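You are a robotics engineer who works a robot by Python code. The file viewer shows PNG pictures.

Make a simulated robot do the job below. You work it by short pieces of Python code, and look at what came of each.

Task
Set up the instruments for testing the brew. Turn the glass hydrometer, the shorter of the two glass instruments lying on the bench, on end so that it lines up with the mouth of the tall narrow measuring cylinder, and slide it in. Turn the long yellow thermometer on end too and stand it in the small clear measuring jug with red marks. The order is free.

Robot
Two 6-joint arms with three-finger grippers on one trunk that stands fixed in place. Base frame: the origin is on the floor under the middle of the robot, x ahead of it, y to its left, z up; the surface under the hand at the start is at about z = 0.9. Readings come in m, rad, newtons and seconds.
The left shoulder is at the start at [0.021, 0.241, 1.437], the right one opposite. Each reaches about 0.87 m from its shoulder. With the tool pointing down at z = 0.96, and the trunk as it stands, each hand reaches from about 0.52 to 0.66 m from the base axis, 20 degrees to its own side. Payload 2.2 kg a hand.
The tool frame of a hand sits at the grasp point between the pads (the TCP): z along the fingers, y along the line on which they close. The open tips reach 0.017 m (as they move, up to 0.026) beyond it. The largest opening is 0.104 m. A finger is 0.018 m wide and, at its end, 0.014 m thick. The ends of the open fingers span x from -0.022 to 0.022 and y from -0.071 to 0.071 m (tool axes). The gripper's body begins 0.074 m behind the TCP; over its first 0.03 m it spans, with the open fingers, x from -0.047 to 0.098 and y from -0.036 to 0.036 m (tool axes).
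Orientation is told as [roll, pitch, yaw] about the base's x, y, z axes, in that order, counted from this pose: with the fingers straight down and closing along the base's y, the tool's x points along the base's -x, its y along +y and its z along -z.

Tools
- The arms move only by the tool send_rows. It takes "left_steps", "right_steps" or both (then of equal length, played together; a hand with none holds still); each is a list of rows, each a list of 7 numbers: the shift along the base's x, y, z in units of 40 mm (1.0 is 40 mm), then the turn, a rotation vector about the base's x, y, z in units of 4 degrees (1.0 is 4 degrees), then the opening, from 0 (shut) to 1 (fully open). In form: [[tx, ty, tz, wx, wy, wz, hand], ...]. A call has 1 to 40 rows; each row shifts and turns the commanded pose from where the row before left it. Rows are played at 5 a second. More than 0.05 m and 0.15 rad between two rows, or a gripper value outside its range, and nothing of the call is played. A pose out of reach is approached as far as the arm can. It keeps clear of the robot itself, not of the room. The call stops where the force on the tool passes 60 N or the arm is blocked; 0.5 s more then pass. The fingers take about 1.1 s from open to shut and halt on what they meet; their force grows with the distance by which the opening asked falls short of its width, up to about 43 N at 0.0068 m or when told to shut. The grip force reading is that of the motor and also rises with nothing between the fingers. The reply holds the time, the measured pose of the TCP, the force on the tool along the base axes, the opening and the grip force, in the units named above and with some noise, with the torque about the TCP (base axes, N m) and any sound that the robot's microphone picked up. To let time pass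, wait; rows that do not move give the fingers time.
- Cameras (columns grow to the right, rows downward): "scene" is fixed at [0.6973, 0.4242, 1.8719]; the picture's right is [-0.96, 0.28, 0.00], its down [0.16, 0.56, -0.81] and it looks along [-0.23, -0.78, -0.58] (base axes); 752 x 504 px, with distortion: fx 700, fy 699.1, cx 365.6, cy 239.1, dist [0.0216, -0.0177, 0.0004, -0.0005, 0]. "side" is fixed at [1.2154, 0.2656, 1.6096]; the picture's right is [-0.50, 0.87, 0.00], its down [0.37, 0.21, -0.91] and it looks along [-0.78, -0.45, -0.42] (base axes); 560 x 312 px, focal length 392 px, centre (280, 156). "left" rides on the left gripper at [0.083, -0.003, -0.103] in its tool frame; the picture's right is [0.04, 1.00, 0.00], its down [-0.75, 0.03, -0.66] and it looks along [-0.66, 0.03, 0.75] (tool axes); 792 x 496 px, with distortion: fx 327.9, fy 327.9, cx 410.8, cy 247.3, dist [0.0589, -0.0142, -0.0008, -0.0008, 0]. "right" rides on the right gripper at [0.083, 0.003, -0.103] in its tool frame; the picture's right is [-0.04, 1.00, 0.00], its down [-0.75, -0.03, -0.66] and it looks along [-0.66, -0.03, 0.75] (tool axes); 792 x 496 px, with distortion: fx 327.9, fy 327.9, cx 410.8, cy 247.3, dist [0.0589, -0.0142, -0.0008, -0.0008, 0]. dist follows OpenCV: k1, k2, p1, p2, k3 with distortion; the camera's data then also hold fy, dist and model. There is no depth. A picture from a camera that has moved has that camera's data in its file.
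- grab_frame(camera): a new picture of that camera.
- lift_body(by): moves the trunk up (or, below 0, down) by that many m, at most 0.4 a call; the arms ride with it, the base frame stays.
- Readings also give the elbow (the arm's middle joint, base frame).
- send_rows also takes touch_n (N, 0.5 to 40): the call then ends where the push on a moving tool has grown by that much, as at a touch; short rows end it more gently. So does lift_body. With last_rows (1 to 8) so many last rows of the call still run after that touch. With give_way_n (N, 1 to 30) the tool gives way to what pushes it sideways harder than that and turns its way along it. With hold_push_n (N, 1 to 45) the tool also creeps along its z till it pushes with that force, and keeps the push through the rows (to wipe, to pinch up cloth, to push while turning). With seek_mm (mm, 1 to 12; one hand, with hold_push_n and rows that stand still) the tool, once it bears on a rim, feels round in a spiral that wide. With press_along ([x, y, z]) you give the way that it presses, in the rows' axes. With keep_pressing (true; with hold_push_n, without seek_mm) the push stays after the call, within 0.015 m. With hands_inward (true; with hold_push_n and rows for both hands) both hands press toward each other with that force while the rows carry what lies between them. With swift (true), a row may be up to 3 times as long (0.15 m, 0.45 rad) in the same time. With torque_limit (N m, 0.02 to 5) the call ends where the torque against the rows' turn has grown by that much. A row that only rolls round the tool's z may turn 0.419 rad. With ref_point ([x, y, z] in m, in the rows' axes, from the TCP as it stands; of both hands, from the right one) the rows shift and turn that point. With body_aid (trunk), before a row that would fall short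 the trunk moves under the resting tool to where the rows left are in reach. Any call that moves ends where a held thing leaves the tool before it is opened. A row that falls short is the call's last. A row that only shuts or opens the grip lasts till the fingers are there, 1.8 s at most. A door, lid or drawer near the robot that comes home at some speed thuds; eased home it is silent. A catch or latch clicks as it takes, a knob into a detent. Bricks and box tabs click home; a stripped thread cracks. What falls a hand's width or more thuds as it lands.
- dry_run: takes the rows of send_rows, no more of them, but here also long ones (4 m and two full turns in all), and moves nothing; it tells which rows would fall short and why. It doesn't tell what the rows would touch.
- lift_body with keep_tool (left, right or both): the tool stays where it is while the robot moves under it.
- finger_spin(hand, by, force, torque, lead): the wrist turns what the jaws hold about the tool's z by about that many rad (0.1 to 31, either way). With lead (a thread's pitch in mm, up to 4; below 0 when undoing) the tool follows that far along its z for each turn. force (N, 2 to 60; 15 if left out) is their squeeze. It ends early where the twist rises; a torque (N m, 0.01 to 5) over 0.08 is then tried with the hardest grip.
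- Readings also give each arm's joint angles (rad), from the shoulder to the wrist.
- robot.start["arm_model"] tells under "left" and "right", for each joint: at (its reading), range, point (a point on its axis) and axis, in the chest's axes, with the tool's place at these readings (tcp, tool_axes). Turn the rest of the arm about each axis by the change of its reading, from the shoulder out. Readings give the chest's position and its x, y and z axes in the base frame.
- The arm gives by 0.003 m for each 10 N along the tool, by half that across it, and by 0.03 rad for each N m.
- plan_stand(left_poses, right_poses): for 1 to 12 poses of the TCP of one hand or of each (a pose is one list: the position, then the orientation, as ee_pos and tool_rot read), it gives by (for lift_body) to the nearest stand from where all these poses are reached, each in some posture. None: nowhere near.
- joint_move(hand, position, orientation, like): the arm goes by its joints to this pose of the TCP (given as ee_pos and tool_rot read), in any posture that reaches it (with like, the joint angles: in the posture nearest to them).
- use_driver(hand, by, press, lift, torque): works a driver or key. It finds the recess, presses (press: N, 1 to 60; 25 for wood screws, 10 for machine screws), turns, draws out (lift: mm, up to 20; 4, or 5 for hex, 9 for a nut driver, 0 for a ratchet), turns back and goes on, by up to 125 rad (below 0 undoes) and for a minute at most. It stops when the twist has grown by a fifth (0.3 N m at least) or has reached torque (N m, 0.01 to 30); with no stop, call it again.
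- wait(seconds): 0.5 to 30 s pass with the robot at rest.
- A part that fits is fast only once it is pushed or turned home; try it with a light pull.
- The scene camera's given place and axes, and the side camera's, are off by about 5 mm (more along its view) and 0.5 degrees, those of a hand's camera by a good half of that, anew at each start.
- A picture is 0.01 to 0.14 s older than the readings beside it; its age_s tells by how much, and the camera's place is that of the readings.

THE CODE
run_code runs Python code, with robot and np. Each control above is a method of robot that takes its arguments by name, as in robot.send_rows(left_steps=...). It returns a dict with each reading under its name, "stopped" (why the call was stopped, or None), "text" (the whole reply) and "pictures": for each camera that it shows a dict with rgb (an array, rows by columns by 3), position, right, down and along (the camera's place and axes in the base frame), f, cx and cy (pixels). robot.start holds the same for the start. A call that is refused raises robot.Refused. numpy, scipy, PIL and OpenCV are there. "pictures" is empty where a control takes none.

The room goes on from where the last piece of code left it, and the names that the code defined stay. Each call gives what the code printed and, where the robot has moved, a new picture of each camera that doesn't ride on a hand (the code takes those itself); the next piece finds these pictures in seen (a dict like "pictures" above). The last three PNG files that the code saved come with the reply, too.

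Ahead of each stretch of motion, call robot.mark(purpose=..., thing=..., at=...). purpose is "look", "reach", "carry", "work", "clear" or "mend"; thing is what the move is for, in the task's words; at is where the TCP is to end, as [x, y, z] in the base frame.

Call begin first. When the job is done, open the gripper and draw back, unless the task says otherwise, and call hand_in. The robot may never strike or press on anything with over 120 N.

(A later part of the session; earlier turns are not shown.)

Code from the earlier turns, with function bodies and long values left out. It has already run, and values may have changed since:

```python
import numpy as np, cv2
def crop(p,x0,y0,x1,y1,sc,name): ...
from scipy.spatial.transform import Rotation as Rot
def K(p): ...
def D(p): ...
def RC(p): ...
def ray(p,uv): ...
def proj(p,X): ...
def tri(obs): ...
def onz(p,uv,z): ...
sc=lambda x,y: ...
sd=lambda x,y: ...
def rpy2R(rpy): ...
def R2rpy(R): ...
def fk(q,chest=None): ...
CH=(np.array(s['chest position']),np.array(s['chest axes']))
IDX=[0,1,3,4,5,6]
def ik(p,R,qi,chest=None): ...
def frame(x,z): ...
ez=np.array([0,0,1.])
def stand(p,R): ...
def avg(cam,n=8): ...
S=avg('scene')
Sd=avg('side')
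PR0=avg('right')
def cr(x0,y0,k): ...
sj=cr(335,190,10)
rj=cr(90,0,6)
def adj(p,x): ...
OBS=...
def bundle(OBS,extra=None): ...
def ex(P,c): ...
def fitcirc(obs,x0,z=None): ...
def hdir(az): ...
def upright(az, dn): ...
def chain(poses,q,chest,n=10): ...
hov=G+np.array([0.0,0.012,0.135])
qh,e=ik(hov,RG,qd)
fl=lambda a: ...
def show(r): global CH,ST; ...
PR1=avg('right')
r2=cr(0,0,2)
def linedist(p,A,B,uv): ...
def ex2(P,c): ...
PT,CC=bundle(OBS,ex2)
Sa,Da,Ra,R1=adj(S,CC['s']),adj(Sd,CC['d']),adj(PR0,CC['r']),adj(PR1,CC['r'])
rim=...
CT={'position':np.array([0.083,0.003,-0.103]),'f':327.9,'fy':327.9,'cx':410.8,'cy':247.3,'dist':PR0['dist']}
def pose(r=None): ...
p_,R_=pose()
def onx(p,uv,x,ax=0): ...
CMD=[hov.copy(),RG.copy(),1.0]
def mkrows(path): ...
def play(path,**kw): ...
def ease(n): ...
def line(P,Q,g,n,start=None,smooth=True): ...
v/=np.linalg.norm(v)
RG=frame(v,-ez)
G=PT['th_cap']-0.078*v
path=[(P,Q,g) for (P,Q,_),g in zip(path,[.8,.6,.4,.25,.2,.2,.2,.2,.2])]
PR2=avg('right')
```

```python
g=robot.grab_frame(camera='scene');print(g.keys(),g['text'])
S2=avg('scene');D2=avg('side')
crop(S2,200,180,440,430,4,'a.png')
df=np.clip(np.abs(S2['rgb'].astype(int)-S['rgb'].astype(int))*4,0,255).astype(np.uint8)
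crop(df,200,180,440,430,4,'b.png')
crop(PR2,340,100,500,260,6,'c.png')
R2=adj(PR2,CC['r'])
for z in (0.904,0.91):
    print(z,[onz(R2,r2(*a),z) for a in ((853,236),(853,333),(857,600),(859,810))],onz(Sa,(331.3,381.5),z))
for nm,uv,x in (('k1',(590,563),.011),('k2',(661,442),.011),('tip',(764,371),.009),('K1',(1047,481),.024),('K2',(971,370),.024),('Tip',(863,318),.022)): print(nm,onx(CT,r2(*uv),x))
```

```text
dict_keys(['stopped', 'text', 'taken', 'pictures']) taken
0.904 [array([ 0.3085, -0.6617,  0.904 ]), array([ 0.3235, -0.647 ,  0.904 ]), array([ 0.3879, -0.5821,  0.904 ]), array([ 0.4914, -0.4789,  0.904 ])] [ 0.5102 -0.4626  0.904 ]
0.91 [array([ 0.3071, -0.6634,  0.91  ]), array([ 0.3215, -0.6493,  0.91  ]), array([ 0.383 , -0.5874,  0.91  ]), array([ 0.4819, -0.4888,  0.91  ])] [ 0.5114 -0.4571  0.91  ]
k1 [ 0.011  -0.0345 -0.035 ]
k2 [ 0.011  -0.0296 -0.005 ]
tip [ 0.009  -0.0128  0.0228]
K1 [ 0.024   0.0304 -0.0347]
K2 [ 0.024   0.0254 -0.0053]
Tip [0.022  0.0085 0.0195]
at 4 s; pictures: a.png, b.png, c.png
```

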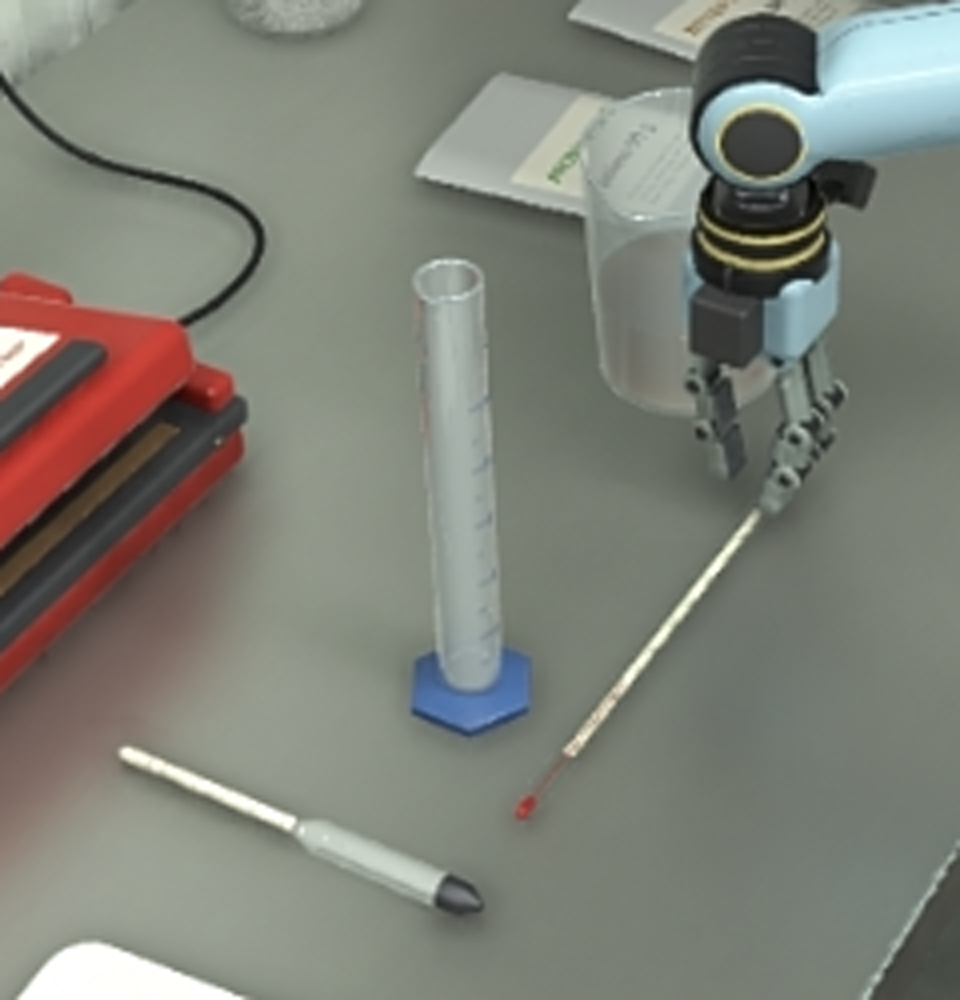

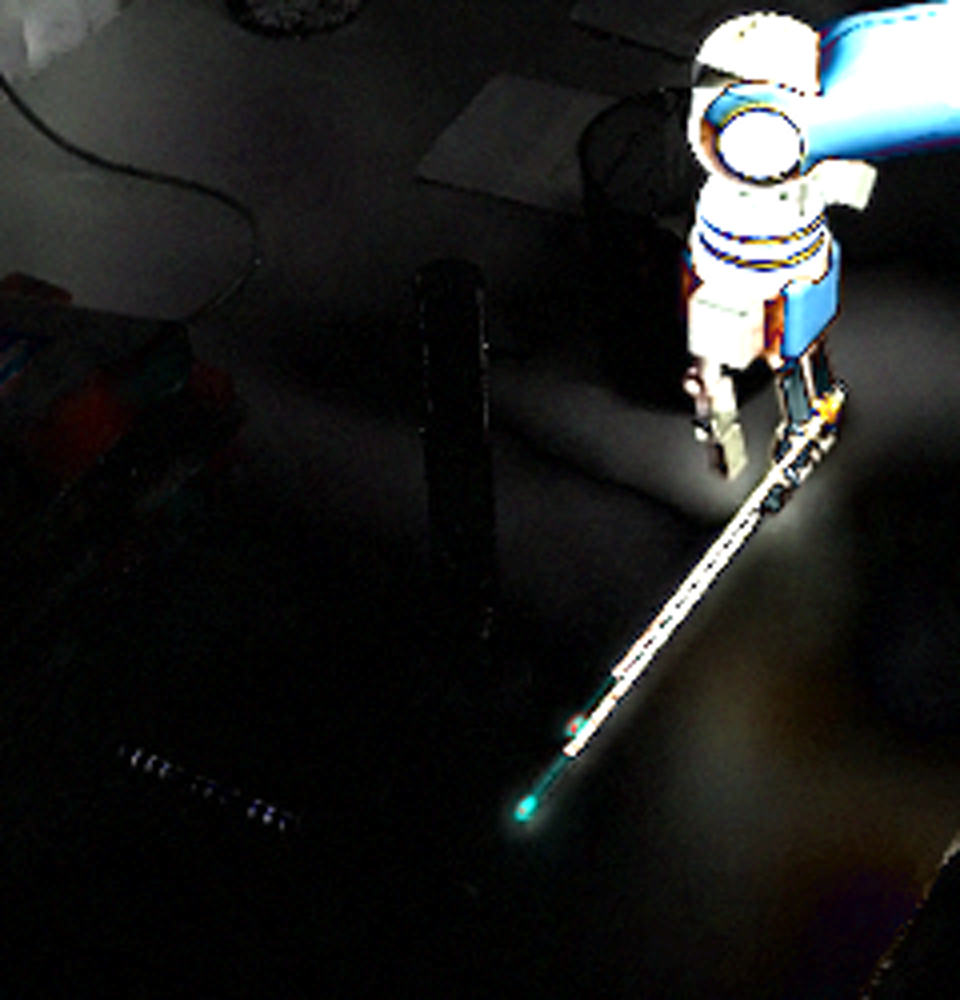

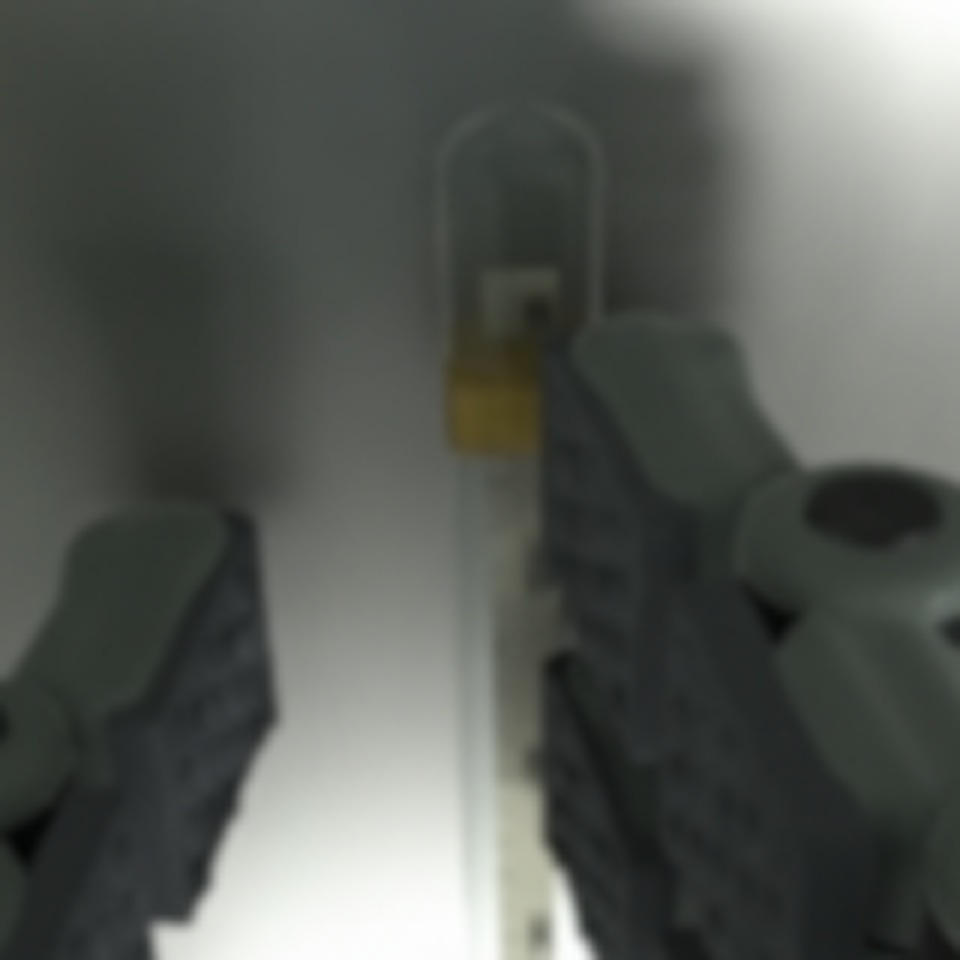

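```python
CT['position']=np.array([0.0827,0.0029,-0.103])
CT['right'],CT['down'],CT['along']=np.array([-0.0392,0.9992,-0.0003]),np.array([-0.7545,-0.0297,-0.6556]),np.array([-0.6551,-0.0255,0.7551])
FP=[((415,627),.011,(1249,533),.024),((436,492),.011,(1221,398),.024),((590,563),.011,(1047,481),.024),((661,442),.011,(971,370),.024),((764,371),.008,(863,318),.021)]
def ex3(P,c):
    C=adj(CT,c['r']);return ex2(P,c)+[(onx(C,r2(*a),xa)[1]+onx(C,r2(*b),xb)[1])/0.0012 for a,xa,b,xb in FP]
PT,CC=bundle(OBS,ex3)
Sa,Da,R2,CTa=adj(S,CC['s']),adj(Sd,CC['d']),adj(PR2,CC['r']),adj(CT,CC['r'])
L=[onz(R2,r2(*a),0.9055) for a in ((853,236),(854,333),(857,600),(859,810))];B=onz(Sa,sc(525,809),0.9055)
print(L,B,[onx(CTa,r2(*a),0.030,2) for a in ((853,236),(854,333),(857,600),(859,810))])
v=L[0]-L[3];v[2]=0;v/=np.linalg.norm(v);RG=frame(v,-ez);TH_END=L[0];TH_COL=L[1]
G=TH_COL-0.065*v;G[2]=0.934;print(G,v,np.linalg.norm(G-B))
robot.mark(purpose='mend',thing='long yellow thermometer',at=fl(G))
p0=CMD[0].copy();path=[]
for t,z in ((0.02,0.942),(0.2,0.945),(0.55,0.945),(0.87,0.943),(1,0.939),(1,0.934)):
    P=p0+(G-p0)*t;P[2]=z;path.append((P,RG,0.28))
r=play(path)
PR3=avg('right');crop(PR3,0,0,792,496,2,'a.png')
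```

```text
hyd_tip [ 0.5429 -0.4051  0.907 ] [0.0013 0.0015 0.0026]
hyd_top [ 0.6864 -0.5455  0.907 ] [0.0014 0.0015 0.0026]
hyd_neck [ 0.614  -0.4746  0.9064] [0.0014 0.0018 0.003 ]
th_bulb [ 0.4741 -0.5032  0.903 ] [0.0011 0.0013 0.0026]
th_cap [ 0.2818 -0.6949  0.9051] [0.0011 0.0015 0.0028]
cyl_top [ 0.5159 -0.5467  1.1477] [0.0012 0.0012 0.0024]
cyl_base [ 0.5156 -0.547   0.9021] [0.0011 0.0012 0.0027]
spout [ 0.3873 -0.7164  1.0441] [0.0012 0.0011 0.0026]
cost 31.40770035619943 85 [[-0.0009 -0.0009 -0.0061 -0.0016  0.0022  0.0016]
 [ 0.0015 -0.0011  0.0032  0.0018 -0.0086  0.0055]
 [ 0.0019 -0.0015 -0.0004 -0.0014  0.0014 -0.0017]]
[array([ 0.3059, -0.6603,  0.9055]), array([ 0.3206, -0.6456,  0.9055]), array([ 0.3844, -0.5819,  0.9055]), array([ 0.4862, -0.4807,  0.9055])] [ 0.5108 -0.4572  0.9055] [array([0.0369, 0.0091, 0.03  ]), array([0.0162, 0.0091, 0.03  ]), array([-0.0738,  0.0092,  0.03  ]), array([-0.2175,  0.009 ,  0.03  ])]
[ 0.3667 -0.5997  0.934 ] [-0.7084 -0.7058  0.    ] 0.2047354098688091
t: 5.8
right_ee_pos: [0.3679, -0.5988, 0.9336]
right_tool_rot: [0.002, 0.005, 0.785]
right_wrist_force: [0.1, -0.6, -0.2]
right_moment: [0.03, 0.04, -0.03]
right_opening: 0.0292
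right_finger_force: 0.1
right_joint angles: [0.103, 0.836, 0.0, 1.211, 0.841, -1.433, -1.052]
right_elbow: [0.0726, -0.4965, 1.2128]
right joints allow a turn about the tool's z of: [4.014, -1.92]
trunk travel left (down, up): [-0.629, 0.113]
chest position: [0.0018, -0.0001, 1.4372]
chest axes: [[1.0, 0.0, -0.003], [0.0, 1.0, 0.0002], [0.003, -0.0002, 1.0]]
stopped None err [ 0.0012  0.0009 -0.0004] [-0.0021  0.005   0.0014]
at 6 s; pictures: scene, side, a.png
```

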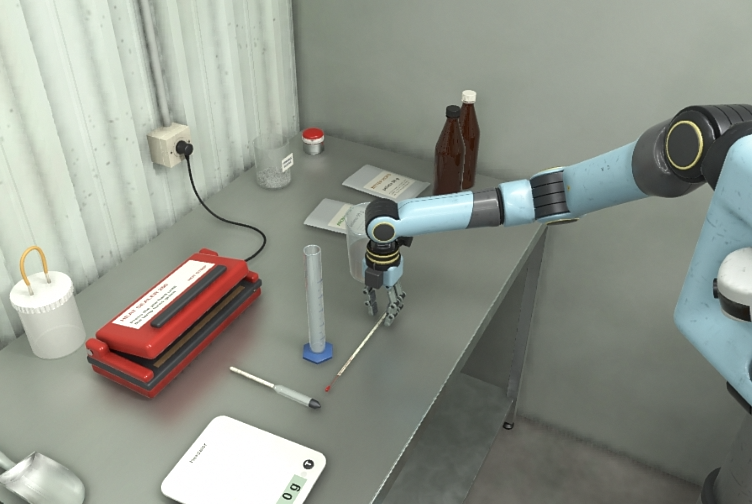

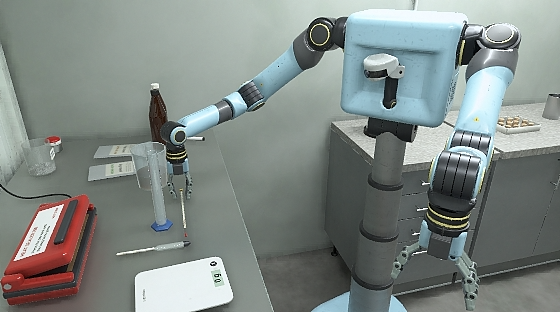

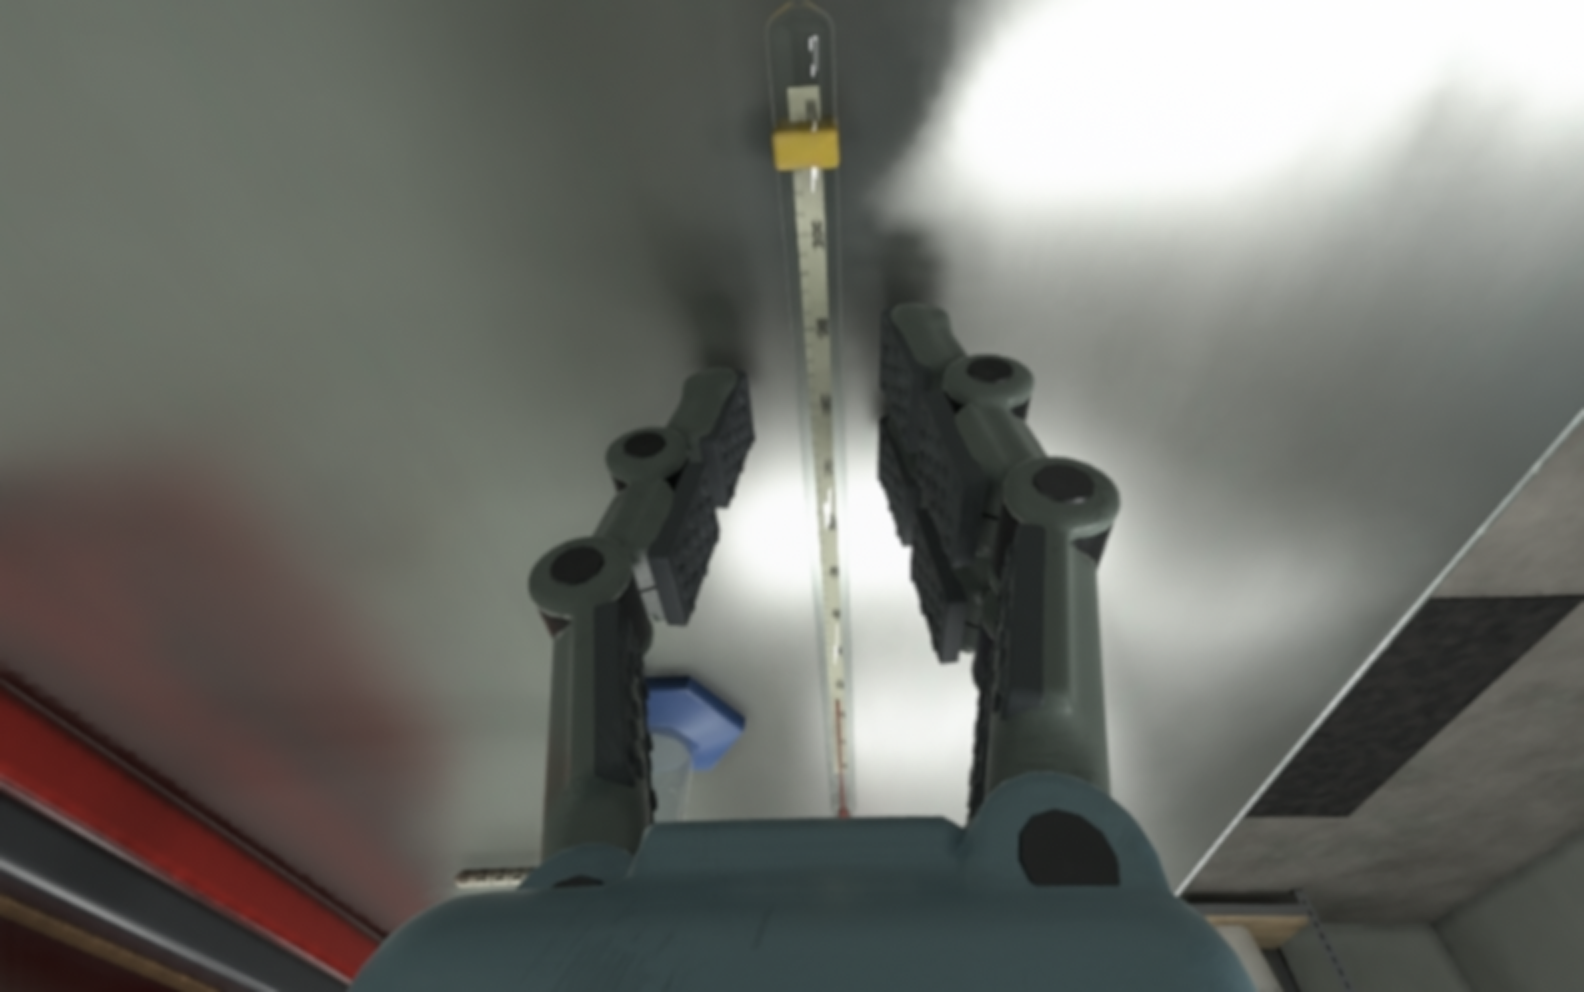

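```python
import time
time.sleep(1.0)
PR3b=avg('right',4);S3=avg('scene',4)
R3=adj(PR3b,CC['r'])
print(np.abs(PR3b['rgb'].astype(int)-PR3['rgb'].astype(int))[0:120,370:440].max())
L=[onz(R3,r2(*a),0.9055) for a in ((799,2),(806,146),(826,450),(842,800))]
print(L,[onx(CTa,r2(*a),0.028,2) for a in ((799,2),(806,146),(826,450),(842,800),(790,300),(842,300))])
crop(S3,220,290,420,420,5,'a.png')
```

```text
15
[array([ 0.3142, -0.6496,  0.9055]), array([ 0.3283, -0.6355,  0.9055]), array([ 0.3755, -0.5869,  0.9055]), array([ 0.5093, -0.4534,  0.9055])] [array([0.0734, 0.0009, 0.028 ]), array([0.0535, 0.0008, 0.028 ]), array([-0.014 ,  0.0018,  0.028 ]), array([-0.2032,  0.0016,  0.028 ]), array([ 0.0252, -0.0042,  0.028 ]), array([0.0248, 0.0066, 0.028 ])]
at 6 s; pictures: a.png
```

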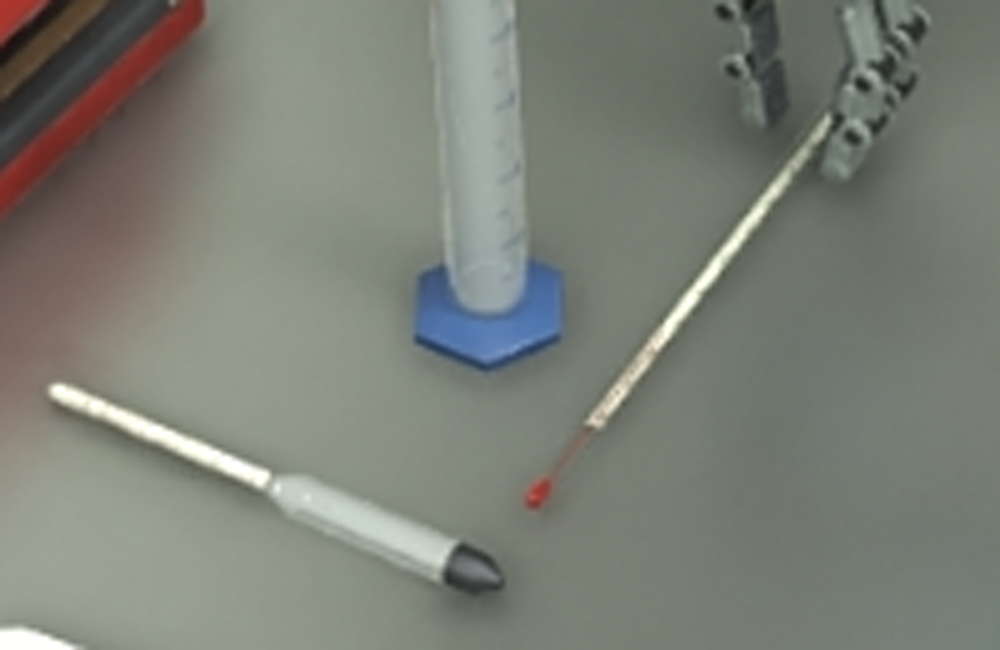

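```python
T=CMD[0]+0.001*RG[:,1];T[2]=0.920
robot.mark(purpose='reach',thing='long yellow thermometer',at=fl([T[0],T[1],0.926]))
r=play(line(T,RG,0.2,9,smooth=False),touch_n=2.5)
PR4=avg('right');crop(PR4,250,0,560,420,3,'a.png')
```

```text
t: 7.7
right_ee_pos: [0.367, -0.599, 0.9261]
right_tool_rot: [0.002, 0.005, 0.785]
right_wrist_force: [0.2, 0.2, 0.8]
right_moment: [-0.01, 0.01, -0.02]
right_opening: 0.0212
right_finger_force: 0.1
right_joint angles: [0.11, 0.82, 0.0, 1.189, 0.826, -1.419, -1.065]
right_elbow: [0.0776, -0.4888, 1.21]
right joints allow a turn about the tool's z of: [4.014, -1.92]
trunk travel left (down, up): [-0.629, 0.113]
chest position: [0.0017, 0.0001, 1.4371]
chest axes: [[1.0, 0.0, -0.0029], [0.0, 1.0, 0.0], [0.0029, 0.0, 1.0]]
stopped in row 7 (right hand): the force on the tool changed by as much as was asked; the commanded pose now lies on the row's line, as far along as the tool got
stopped stopped in row 7 (right hand): the force on the tool changed by as much as was asked; the commanded pose now lies on the row's line, as far along as the tool got err [0.001  0.     0.0061] [-0.0021  0.005   0.0014]
at 8 s; pictures: scene, side, a.png
```

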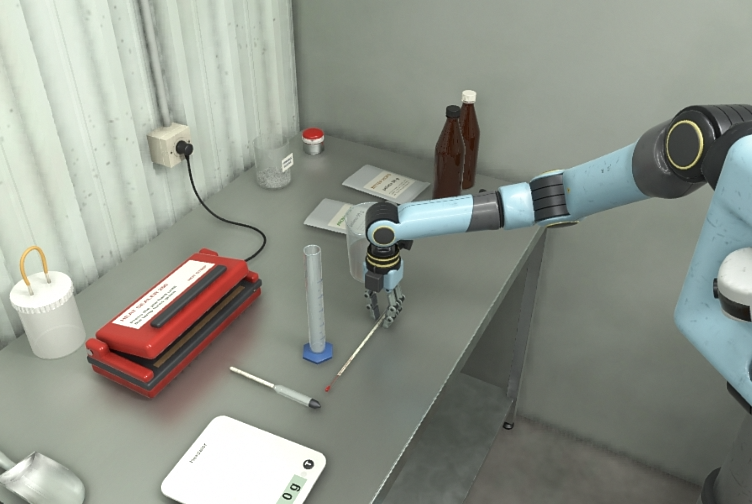

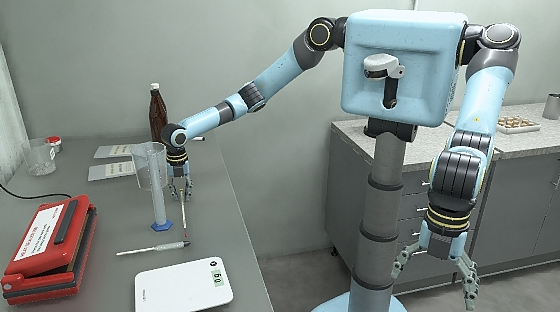

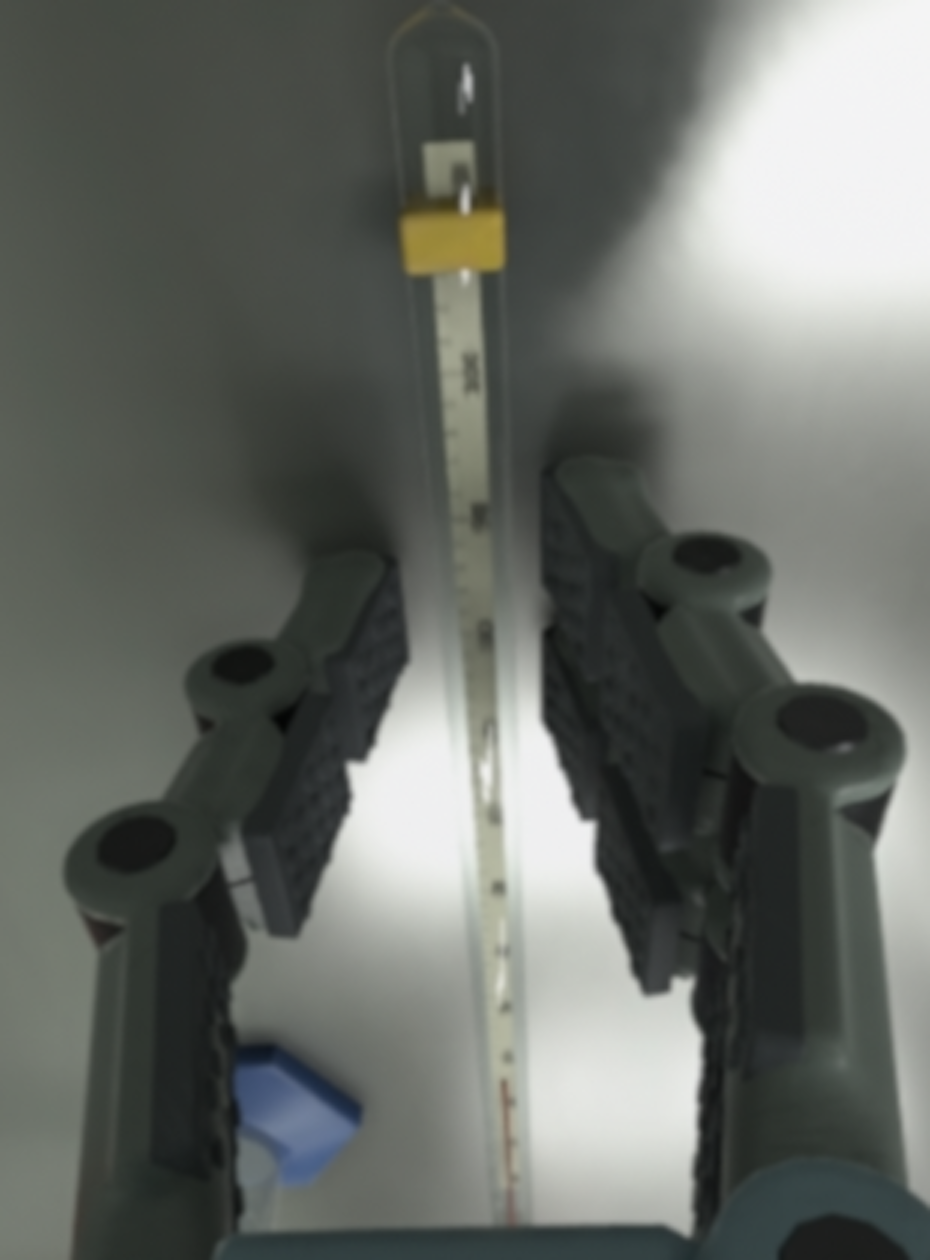

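```python
CMD[1]=RG.copy();CMD[0]=CMD[0]-[0.0008,0.0004,0]
P=CMD[0]+[0,0,0.0004]
r=play([(P,RG,0.12),(P,RG,0.045),(P,RG,0.045)])
PR5=avg('right');crop(PR5,250,0,560,420,3,'a.png')
S5=avg('scene');D5=avg('side')
```

```text
t: 8.9
right_ee_pos: [0.3665, -0.5989, 0.9263]
right_tool_rot: [0.004, 0.005, 0.785]
right_wrist_force: [0.2, -0.3, 2.1]
right_mean force: [0.06, 0.16, 0.63]
right_moment: [-0.05, 0.08, -0.02]
right_opening: 0.0119
right_finger_force: 27.9
right_joint angles: [0.106, 0.822, 0.0, 1.192, 0.827, -1.419, -1.063]
right_elbow: [0.0759, -0.495, 1.2085]
right joints allow a turn about the tool's z of: [4.014, -1.92]
trunk travel left (down, up): [-0.629, 0.113]
chest position: [0.0018, -0.0, 1.4372]
chest axes: [[1.0, 0.0, -0.003], [0.0, 1.0, 0.0001], [0.003, -0.0001, 1.0]]
stopped None err [ 0.0003  0.0005 -0.0002] [-0.0007  0.0064  0.0014]
at 9 s; pictures: scene, side, a.png
```

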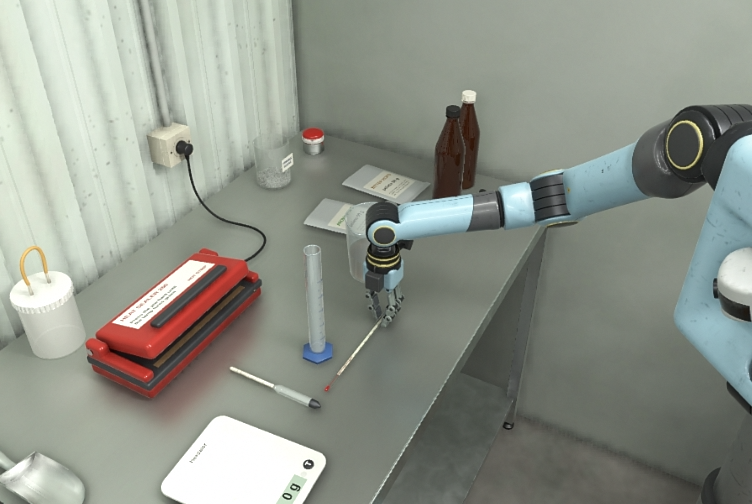

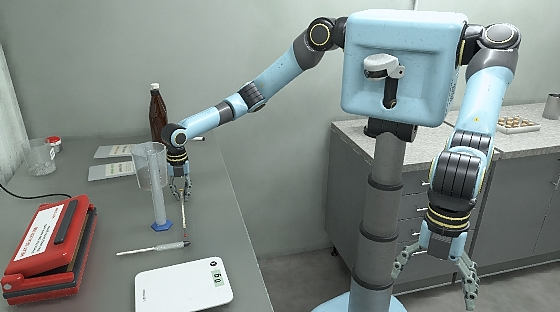

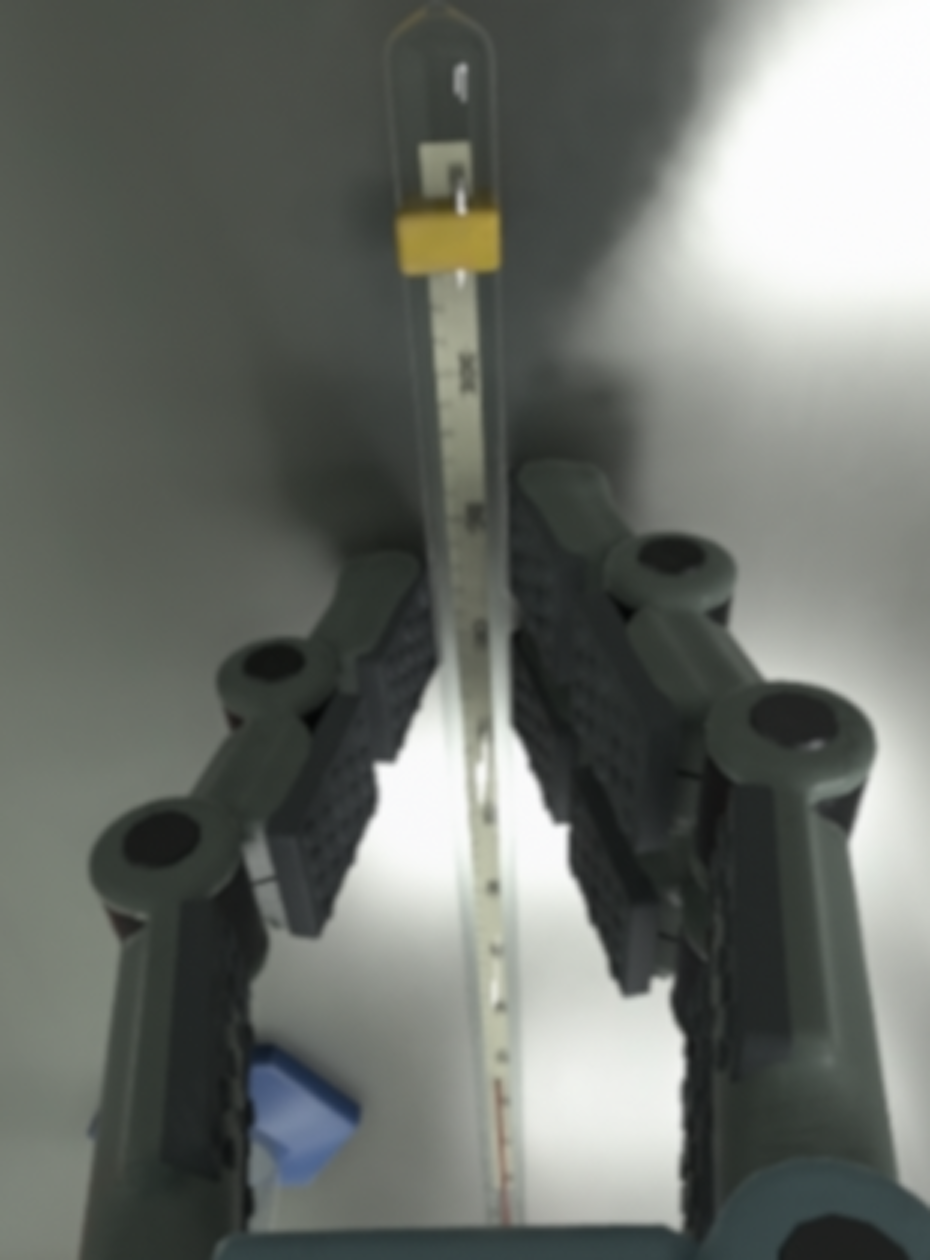

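```python
p_,R_=pose()
B=onz(Sa,cr(220,290,5)(535,506),0.9055);print(B,R_.T@(B-p_))
TIP=np.array([-0.231,0.0,0.0205])
Ra,R1=adj(PR0,CC['r']),adj(PR1,CC['r'])
rim=[(Sa,sj(*a)) for a in ((108,275),(170,172),(290,130),(390,120),(500,142),(590,190),(645,275),(600,362),(510,412))]+[(Ra,rj(*a)) for a in ((90,200),(130,90),(270,35),(420,75),(570,175),(690,315),(190,480),(330,625),(480,695),(110,335))]+[(R1,r2(*a)) for a in ((516,5),(508,70),(490,140))]
print('rim',fitcirc(rim,[.35,-.79,1.03,.05]))
JUG=np.array([0.339,-0.768,0.903])
q=np.array(ST['right_joint angles'])
for az in (-100,-90,-80,-70):
    for dn in (0,10,20):
        R=upright(az,dn);tip=JUG+[0,0,0.165]+0.0*hdir(az);qq,e=ik(tip-R@TIP,R,[-0.1,1.1,0,1.6,-0.2,-1.6,-1.4]);print(az,dn,qq,round(e,4))
```

```text
[ 0.5235 -0.4381  0.9055] [-0.2248  0.0027  0.0197]
rim (array([ 0.3389, -0.7681,  1.0425,  0.0596]), np.float64(0.0029539458657591514))
-100 0 [ 0.0659  1.0763  0.      1.6812 -0.518  -1.8413 -1.6905] 0.0
-100 10 [ 0.0234  1.2622  0.      1.6205 -0.1364 -1.7956 -1.5679] 0.0
-100 20 [-0.0376  1.4209  0.      1.5062  0.2084 -1.6575 -1.4859] 0.0
-90 0 [-0.3186  1.4662  0.      1.8153 -0.1079 -1.814  -1.2756] 0.0
-90 10 [-0.3066  1.5712  0.      1.684   0.1674 -1.6673 -1.2471] 0.0104
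-90 20 [-0.2205  1.5711  0.      1.5239  0.3445 -1.4996 -1.3766] 0.0135
-80 0 [-0.4602  1.5713  0.      1.8242 -0.0782 -1.755  -1.1216] 0.0241
-80 10 [-0.3385  1.5712  0.      1.6876  0.1088 -1.5819 -1.2444] 0.0319
-80 20 [-0.2328  1.5711  0.      1.5225  0.3158 -1.3912 -1.4198] 0.03
-70 0 [-0.5255  1.5713  0.      1.817  -0.176  -1.6903 -1.0592] 0.0486
-70 10 [-0.3774  1.5712  0.      1.6859  0.0388 -1.4917 -1.2248] 0.0533
-70 20 [-0.244   1.5711  0.      1.5167  0.2918 -1.2758 -1.4627] 0.0466
at 9 s; pictures: none, as the robot has not moved
```

```python
from scipy.interpolate import CubicSpline,PchipInterpolator
CYL=PT['cyl_top'].copy()
def dcyl(X,c,r,zt):
    X=np.atleast_2d(X);dr=np.linalg.norm(X[:,:2]-c[:2],axis=1)-r;dz=X[:,2]-zt
    return np.where((dr<0)&(dz<0),np.maximum(dr,dz),np.hypot(np.maximum(dr,0),np.maximum(dz,0))).min()
def seg(a,b,n=30): return a+np.linspace(0,1,n)[:,None]*(b-a)
def check(path,q,rod=None,chest=None,every=1):
    pp,Rp=CMD[0],CMD[1]
    for i,(P,Q,g) in enumerate(path):
        qn,e=ik(P,Q,q,chest);dq=np.abs(qn-q).max();q=qn;J=fk(q,chest)[2]
        arm=np.r_[seg(J[1],J[3]),seg(J[3],J[4]),seg(J[4],J[5]),seg(J[5],P-0.08*Q[:,2])]
        out='%2d P%s e%.3f dq%.2f q%s st%.3f/%.2f armcyl %.3f elbz %.2f'%(i,P.round(3),e,dq,q[IDX].round(2),np.linalg.norm(P-pp),Rot.from_matrix(Q@Rp.T).magnitude(),dcyl(arm,CYL,.016,CYL[2])-.045,J[3][2])
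        if rod is not None:
            X=seg(P+Q@rod[0],P+Q@rod[1]);out+=' tip%s cyl %.3f jug %.3f'%(X[0].round(3),dcyl(X,CYL,.016,CYL[2]),dcyl(X,JUG,.062,1.044))
        if i%every==0 or i==len(path)-1: print(out)
        pp,Rp=P,Q
    return q
def spl(keys,n,g,t0=0,t1=1):
    # keys: (t,x,y,z,az,dn)
    k=np.array(keys,float);c=PchipInterpolator(k[:,0],k[:,1:]);t=np.linspace(0,1,n+1)[1:]
    t=0.5*t+0.5*ease(n)
    return [(c(x)[:3],ori(*c(x)[3:5]),g) for x in t0+(t1-t0)*t]
def ori(az,dn):
    d=np.radians(dn);h=hdir(az);return frame(ez*np.cos(d)+h*np.sin(d),h*np.cos(d)-ez*np.sin(d))
az0=np.degrees(np.arctan2(v[1],v[0]));P0_=CMD[0].copy();print(az0,np.abs(ori(az0,90)-RG).max())
RE=ori(-102,0);PE=JUG+[0,0,0.17]-RE@TIP
keys=[(0,*(P0_+[0,0,.04]),az0,90),(0.25,0.352,-0.612,1.06,-118,76),(0.5,0.340,-0.655,1.165,-107,52),(0.75,0.341,-0.71,1.255,-103,25),(1,*PE,-102,0)]
lift=line(P0_+[0,0,.04],RG,0.045,4)
path=spl(keys,20,0.045)
ROD=(TIP,np.array([0.074,0,0.0205]))
check(lift+path,q,ROD)
print(robot.dry_run(right_steps=mkrows(lift+path))['text'])
```

```text
-135.1029972265404 1.1102230246251565e-16
 0 P[ 0.366 -0.599  0.933] e0.000 dq0.02 q[ 0.09  0.84  1.21  0.85 -1.42 -1.05] st0.006/0.00 armcyl 0.098 elbz 1.21 tip[ 0.53  -0.436  0.912] cyl 0.052 jug 0.057
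 1 P[ 0.366 -0.599  0.946] e0.000 dq0.04 q[ 0.08  0.87  1.25  0.87 -1.44 -1.02] st0.014/0.00 armcyl 0.098 elbz 1.22 tip[ 0.53  -0.436  0.926] cyl 0.052 jug 0.057
 2 P[ 0.366 -0.599  0.96 ] e0.000 dq0.04 q[ 0.07  0.9   1.29  0.9  -1.46 -1.  ] st0.014/0.00 armcyl 0.098 elbz 1.23 tip[ 0.53  -0.436  0.94 ] cyl 0.052 jug 0.057
 3 P[ 0.366 -0.599  0.966] e0.000 dq0.02 q[ 0.06  0.91  1.31  0.91 -1.47 -0.99] st0.006/0.00 armcyl 0.098 elbz 1.23 tip[ 0.53  -0.436  0.946] cyl 0.052 jug 0.057
 4 P[ 0.364 -0.6    0.977] e0.000 dq0.03 q[ 0.06  0.93  1.34  0.91 -1.5  -1.01] st0.010/0.04 armcyl 0.096 elbz 1.23 tip[ 0.521 -0.431  0.952] cyl 0.059 jug 0.055
 5 P[ 0.362 -0.601  0.989] e0.000 dq0.04 q[ 0.05  0.95  1.38  0.91 -1.53 -1.02] st0.013/0.05 armcyl 0.095 elbz 1.24 tip[ 0.51  -0.425  0.958] cyl 0.067 jug 0.051
 6 P[ 0.36  -0.602  1.005] e0.000 dq0.04 q[ 0.05  0.97  1.42  0.9  -1.57 -1.04] st0.015/0.06 armcyl 0.094 elbz 1.25 tip[ 0.498 -0.42   0.965] cyl 0.075 jug 0.046
 7 P[ 0.357 -0.605  1.022] e0.000 dq0.05 q[ 0.04  1.    1.47  0.88 -1.62 -1.07] st0.018/0.07 armcyl 0.094 elbz 1.25 tip[ 0.483 -0.417  0.972] cyl 0.083 jug 0.041
 8 P[ 0.354 -0.608  1.042] e0.000 dq0.05 q[ 0.04  1.03  1.52  0.86 -1.67 -1.09] st0.020/0.08 armcyl 0.095 elbz 1.26 tip[ 0.468 -0.417  0.978] cyl 0.091 jug 0.035
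 9 P[ 0.352 -0.613  1.063] e0.000 dq0.06 q[ 0.05  1.05  1.57  0.83 -1.73 -1.11] st0.022/0.09 armcyl 0.098 elbz 1.27 tip[ 0.453 -0.419  0.985] cyl 0.099 jug 0.033
10 P[ 0.348 -0.62   1.087] e0.000 dq0.06 q[ 0.05  1.08  1.63  0.78 -1.79 -1.14] st0.025/0.10 armcyl 0.103 elbz 1.28 tip[ 0.436 -0.428  0.991] cyl 0.106 jug 0.052
11 P[ 0.344 -0.63   1.113] e0.000 dq0.07 q[ 0.05  1.11  1.68  0.71 -1.85 -1.18] st0.028/0.11 armcyl 0.111 elbz 1.29 tip[ 0.418 -0.444  0.997] cyl 0.113 jug 0.076
12 P[ 0.341 -0.642  1.14 ] e0.000 dq0.09 q[ 0.06  1.14  1.72  0.63 -1.91 -1.23] st0.029/0.12 armcyl 0.121 elbz 1.29 tip[ 0.402 -0.466  1.001] cyl 0.118 jug 0.095
13 P[ 0.34  -0.655  1.165] e0.000 dq0.11 q[ 0.08  1.14  1.75  0.52 -1.97 -1.29] st0.028/0.12 armcyl 0.131 elbz 1.30 tip[ 0.39  -0.493  1.007] cyl 0.121 jug 0.106
14 P[ 0.34  -0.668  1.19 ] e0.000 dq0.13 q[ 0.1   1.14  1.76  0.39 -2.01 -1.37] st0.028/0.12 armcyl 0.142 elbz 1.30 tip[ 0.381 -0.524  1.013] cyl 0.121 jug 0.109
15 P[ 0.34  -0.683  1.214] e0.004 dq0.10 q[ 0.09  1.16  1.78  0.29 -2.01 -1.42] st0.028/0.12 armcyl 0.153 elbz 1.30 tip[ 0.372 -0.558  1.021] cyl 0.128 jug 0.103
16 P[ 0.341 -0.697  1.235] e0.005 dq0.14 q[ 0.1   1.16  1.78  0.15 -2.01 -1.49] st0.026/0.12 armcyl 0.164 elbz 1.30 tip[ 0.365 -0.594  1.029] cyl 0.142 jug 0.088
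17 P[ 0.341 -0.709  1.253] e0.003 dq0.17 q[ 0.12  1.12  1.76 -0.01 -2.01 -1.58] st0.021/0.11 armcyl 0.169 elbz 1.29 tip[ 0.36  -0.628  1.036] cyl 0.160 jug 0.068
18 P[ 0.341 -0.718  1.267] e0.000 dq0.14 q[ 0.14  1.1   1.75 -0.15 -2.   -1.65] st0.017/0.10 armcyl 0.170 elbz 1.29 tip[ 0.355 -0.659  1.043] cyl 0.181 jug 0.045
19 P[ 0.342 -0.727  1.278] e0.000 dq0.11 q[ 0.13  1.09  1.73 -0.26 -1.97 -1.68] st0.014/0.09 armcyl 0.169 elbz 1.28 tip[ 0.35  -0.688  1.05 ] cyl 0.202 jug 0.020
20 P[ 0.342 -0.734  1.288] e0.000 dq0.09 q[ 0.13  1.08  1.71 -0.35 -1.94 -1.71] st0.012/0.08 armcyl 0.165 elbz 1.28 tip[ 0.347 -0.713  1.057] cyl 0.221 jug 0.013
21 P[ 0.343 -0.74   1.295] e0.000 dq0.08 q[ 0.12  1.07  1.69 -0.44 -1.9  -1.72] st0.009/0.07 armcyl 0.160 elbz 1.28 tip[ 0.344 -0.735  1.063] cyl 0.239 jug 0.019
22 P[ 0.343 -0.744  1.3  ] e0.000 dq0.07 q[ 0.12  1.05  1.67 -0.5  -1.88 -1.73] st0.007/0.06 armcyl 0.153 elbz 1.27 tip[ 0.341 -0.754  1.069] cyl 0.255 jug 0.025
23 P[ 0.343 -0.748  1.304] e0.000 dq0.06 q[ 0.12  1.04  1.66 -0.56 -1.85 -1.73] st0.005/0.05 armcyl 0.148 elbz 1.27 tip[ 0.339 -0.768  1.073] cyl 0.267 jug 0.029
right hand would fall short: row 16 (row 16: joint 5 at its end (1 is at the shoulder); short by 0.01 m and 0.035 rad; another posture of the arm reaches the last pose; with body_aid the robot looks for a place from which the rows are in reach)
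at 9 s; pictures: scene, side
```

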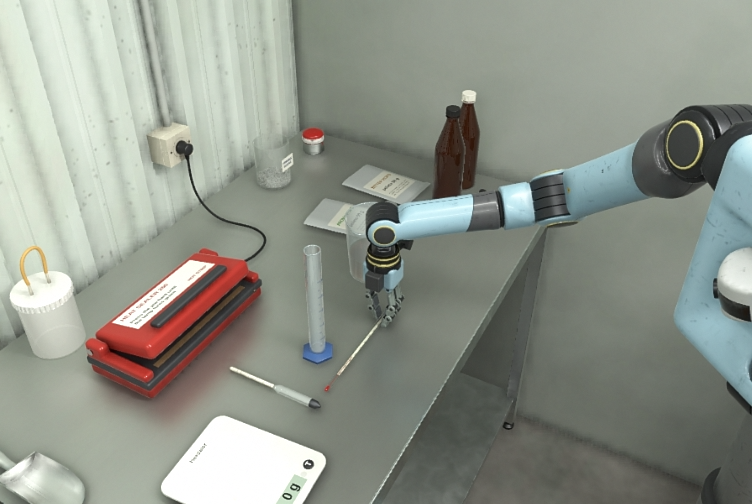

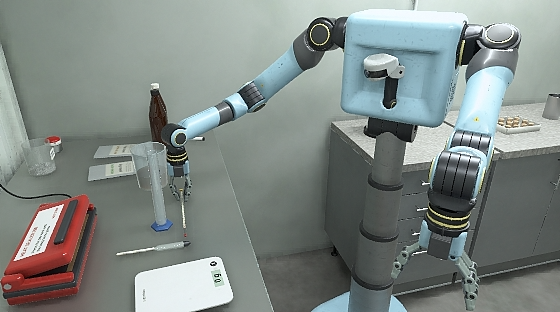

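```python
PE=JUG+[0,0,0.175]-RE@TIP
keys=[(0,*(P0_+[0,0,.04]),az0,90),(0.25,0.36,-0.63,1.07,-118,76),(0.5,0.353,-0.69,1.185,-107,52),(0.75,0.348,-0.738,1.275,-103,25),(1,*PE,-102,0)]
path=spl(keys,20,0.045)
check(lift+path,q,ROD,every=2)
dr=robot.dry_run(right_steps=mkrows(lift+path))['text'];print(dr)
if 'every row' in dr:
    robot.mark(purpose='carry',thing='long yellow thermometer',at=fl(PE))
    r=play(lift)
    PR6=avg('right');crop(PR6,250,0,560,420,3,'a.png')
    p_,R_=pose();print(proj(Sa,p_+R_@TIP))
```

```text
0 P[ 0.366 -0.599  0.933] e0.000 dq0.02 q[ 0.09  0.84  1.21  0.85 -1.42 -1.05] st0.006/0.00 armcyl 0.098 elbz 1.21 tip[ 0.53  -0.436  0.912] cyl 0.052 jug 0.057
 2 P[ 0.366 -0.599  0.96 ] e0.000 dq0.04 q[ 0.07  0.9   1.29  0.9  -1.46 -1.  ] st0.014/0.00 armcyl 0.098 elbz 1.23 tip[ 0.53  -0.436  0.94 ] cyl 0.052 jug 0.057
 4 P[ 0.366 -0.601  0.978] e0.000 dq0.03 q[ 0.06  0.93  1.33  0.91 -1.5  -1.01] st0.011/0.04 armcyl 0.096 elbz 1.23 tip[ 0.522 -0.432  0.953] cyl 0.057 jug 0.053
 6 P[ 0.364 -0.609  1.009] e0.000 dq0.04 q[ 0.07  0.97  1.39  0.9  -1.58 -1.07] st0.017/0.06 armcyl 0.093 elbz 1.25 tip[ 0.501 -0.427  0.969] cyl 0.068 jug 0.039
 8 P[ 0.361 -0.623  1.05 ] e0.000 dq0.05 q[ 0.09  1.02  1.47  0.85 -1.69 -1.14] st0.023/0.08 armcyl 0.094 elbz 1.26 tip[ 0.475 -0.431  0.986] cyl 0.078 jug 0.019
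10 P[ 0.358 -0.643  1.1  ] e0.000 dq0.06 q[ 0.13  1.08  1.54  0.76 -1.8  -1.23] st0.029/0.10 armcyl 0.105 elbz 1.28 tip[ 0.446 -0.451  1.004] cyl 0.087 jug 0.055
12 P[ 0.355 -0.675  1.158] e0.000 dq0.10 q[ 0.17  1.12  1.6   0.58 -1.91 -1.36] st0.033/0.12 armcyl 0.130 elbz 1.30 tip[ 0.415 -0.499  1.02 ] cyl 0.095 jug 0.093
14 P[ 0.352 -0.704  1.211] e0.000 dq0.12 q[ 0.2   1.14  1.64  0.36 -1.97 -1.49] st0.030/0.12 armcyl 0.160 elbz 1.30 tip[ 0.392 -0.56   1.034] cyl 0.108 jug 0.100
16 P[ 0.349 -0.73   1.258] e0.000 dq0.12 q[ 0.21  1.15  1.66  0.11 -1.97 -1.61] st0.025/0.12 armcyl 0.184 elbz 1.31 tip[ 0.374 -0.628  1.051] cyl 0.147 jug 0.074
18 P[ 0.347 -0.741  1.284] e0.000 dq0.12 q[ 0.19  1.12  1.68 -0.13 -1.95 -1.69] st0.011/0.10 armcyl 0.185 elbz 1.30 tip[ 0.36  -0.682  1.06 ] cyl 0.190 jug 0.031
20 P[ 0.345 -0.746  1.3  ] e0.000 dq0.09 q[ 0.16  1.1   1.68 -0.33 -1.91 -1.72] st0.007/0.08 armcyl 0.175 elbz 1.29 tip[ 0.35  -0.725  1.069] cyl 0.228 jug 0.025
22 P[ 0.344 -0.748  1.308] e0.000 dq0.07 q[ 0.13  1.07  1.67 -0.49 -1.87 -1.74] st0.003/0.06 armcyl 0.159 elbz 1.28 tip[ 0.342 -0.757  1.076] cyl 0.257 jug 0.032
23 P[ 0.343 -0.748  1.309] e0.000 dq0.06 q[ 0.12  1.05  1.66 -0.55 -1.86 -1.74] st0.001/0.05 armcyl 0.152 elbz 1.27 tip[ 0.339 -0.768  1.078] cyl 0.267 jug 0.034
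every row is in reach
t: 10.2
right_ee_pos: [0.3675, -0.5997, 0.9659]
right_tool_rot: [0.004, 0.005, 0.785]
right_wrist_force: [-0.6, -0.8, 0.3]
right_moment: [-0.01, 0.02, -0.02]
right_opening: 0.0119
right_finger_force: 28.1
right_joint angles: [0.072, 0.906, 0.0, 1.307, 0.906, -1.482, -0.993]
right_elbow: [0.0697, -0.5108, 1.2281]
right joints allow a turn about the tool's z of: [3.84, -1.92]
trunk travel left (down, up): [-0.629, 0.113]
chest position: [0.0018, -0.0002, 1.4371]
chest axes: [[1.0, 0.0, -0.003], [0.0, 1.0, 0.0002], [0.003, -0.0002, 1.0]]
stopped None err [ 0.0013 -0.0003 -0.0006] [-0.0007  0.0064  0.0014]
[[322.1703 377.4599]]
at 10 s; pictures: scene, side, a.png
```

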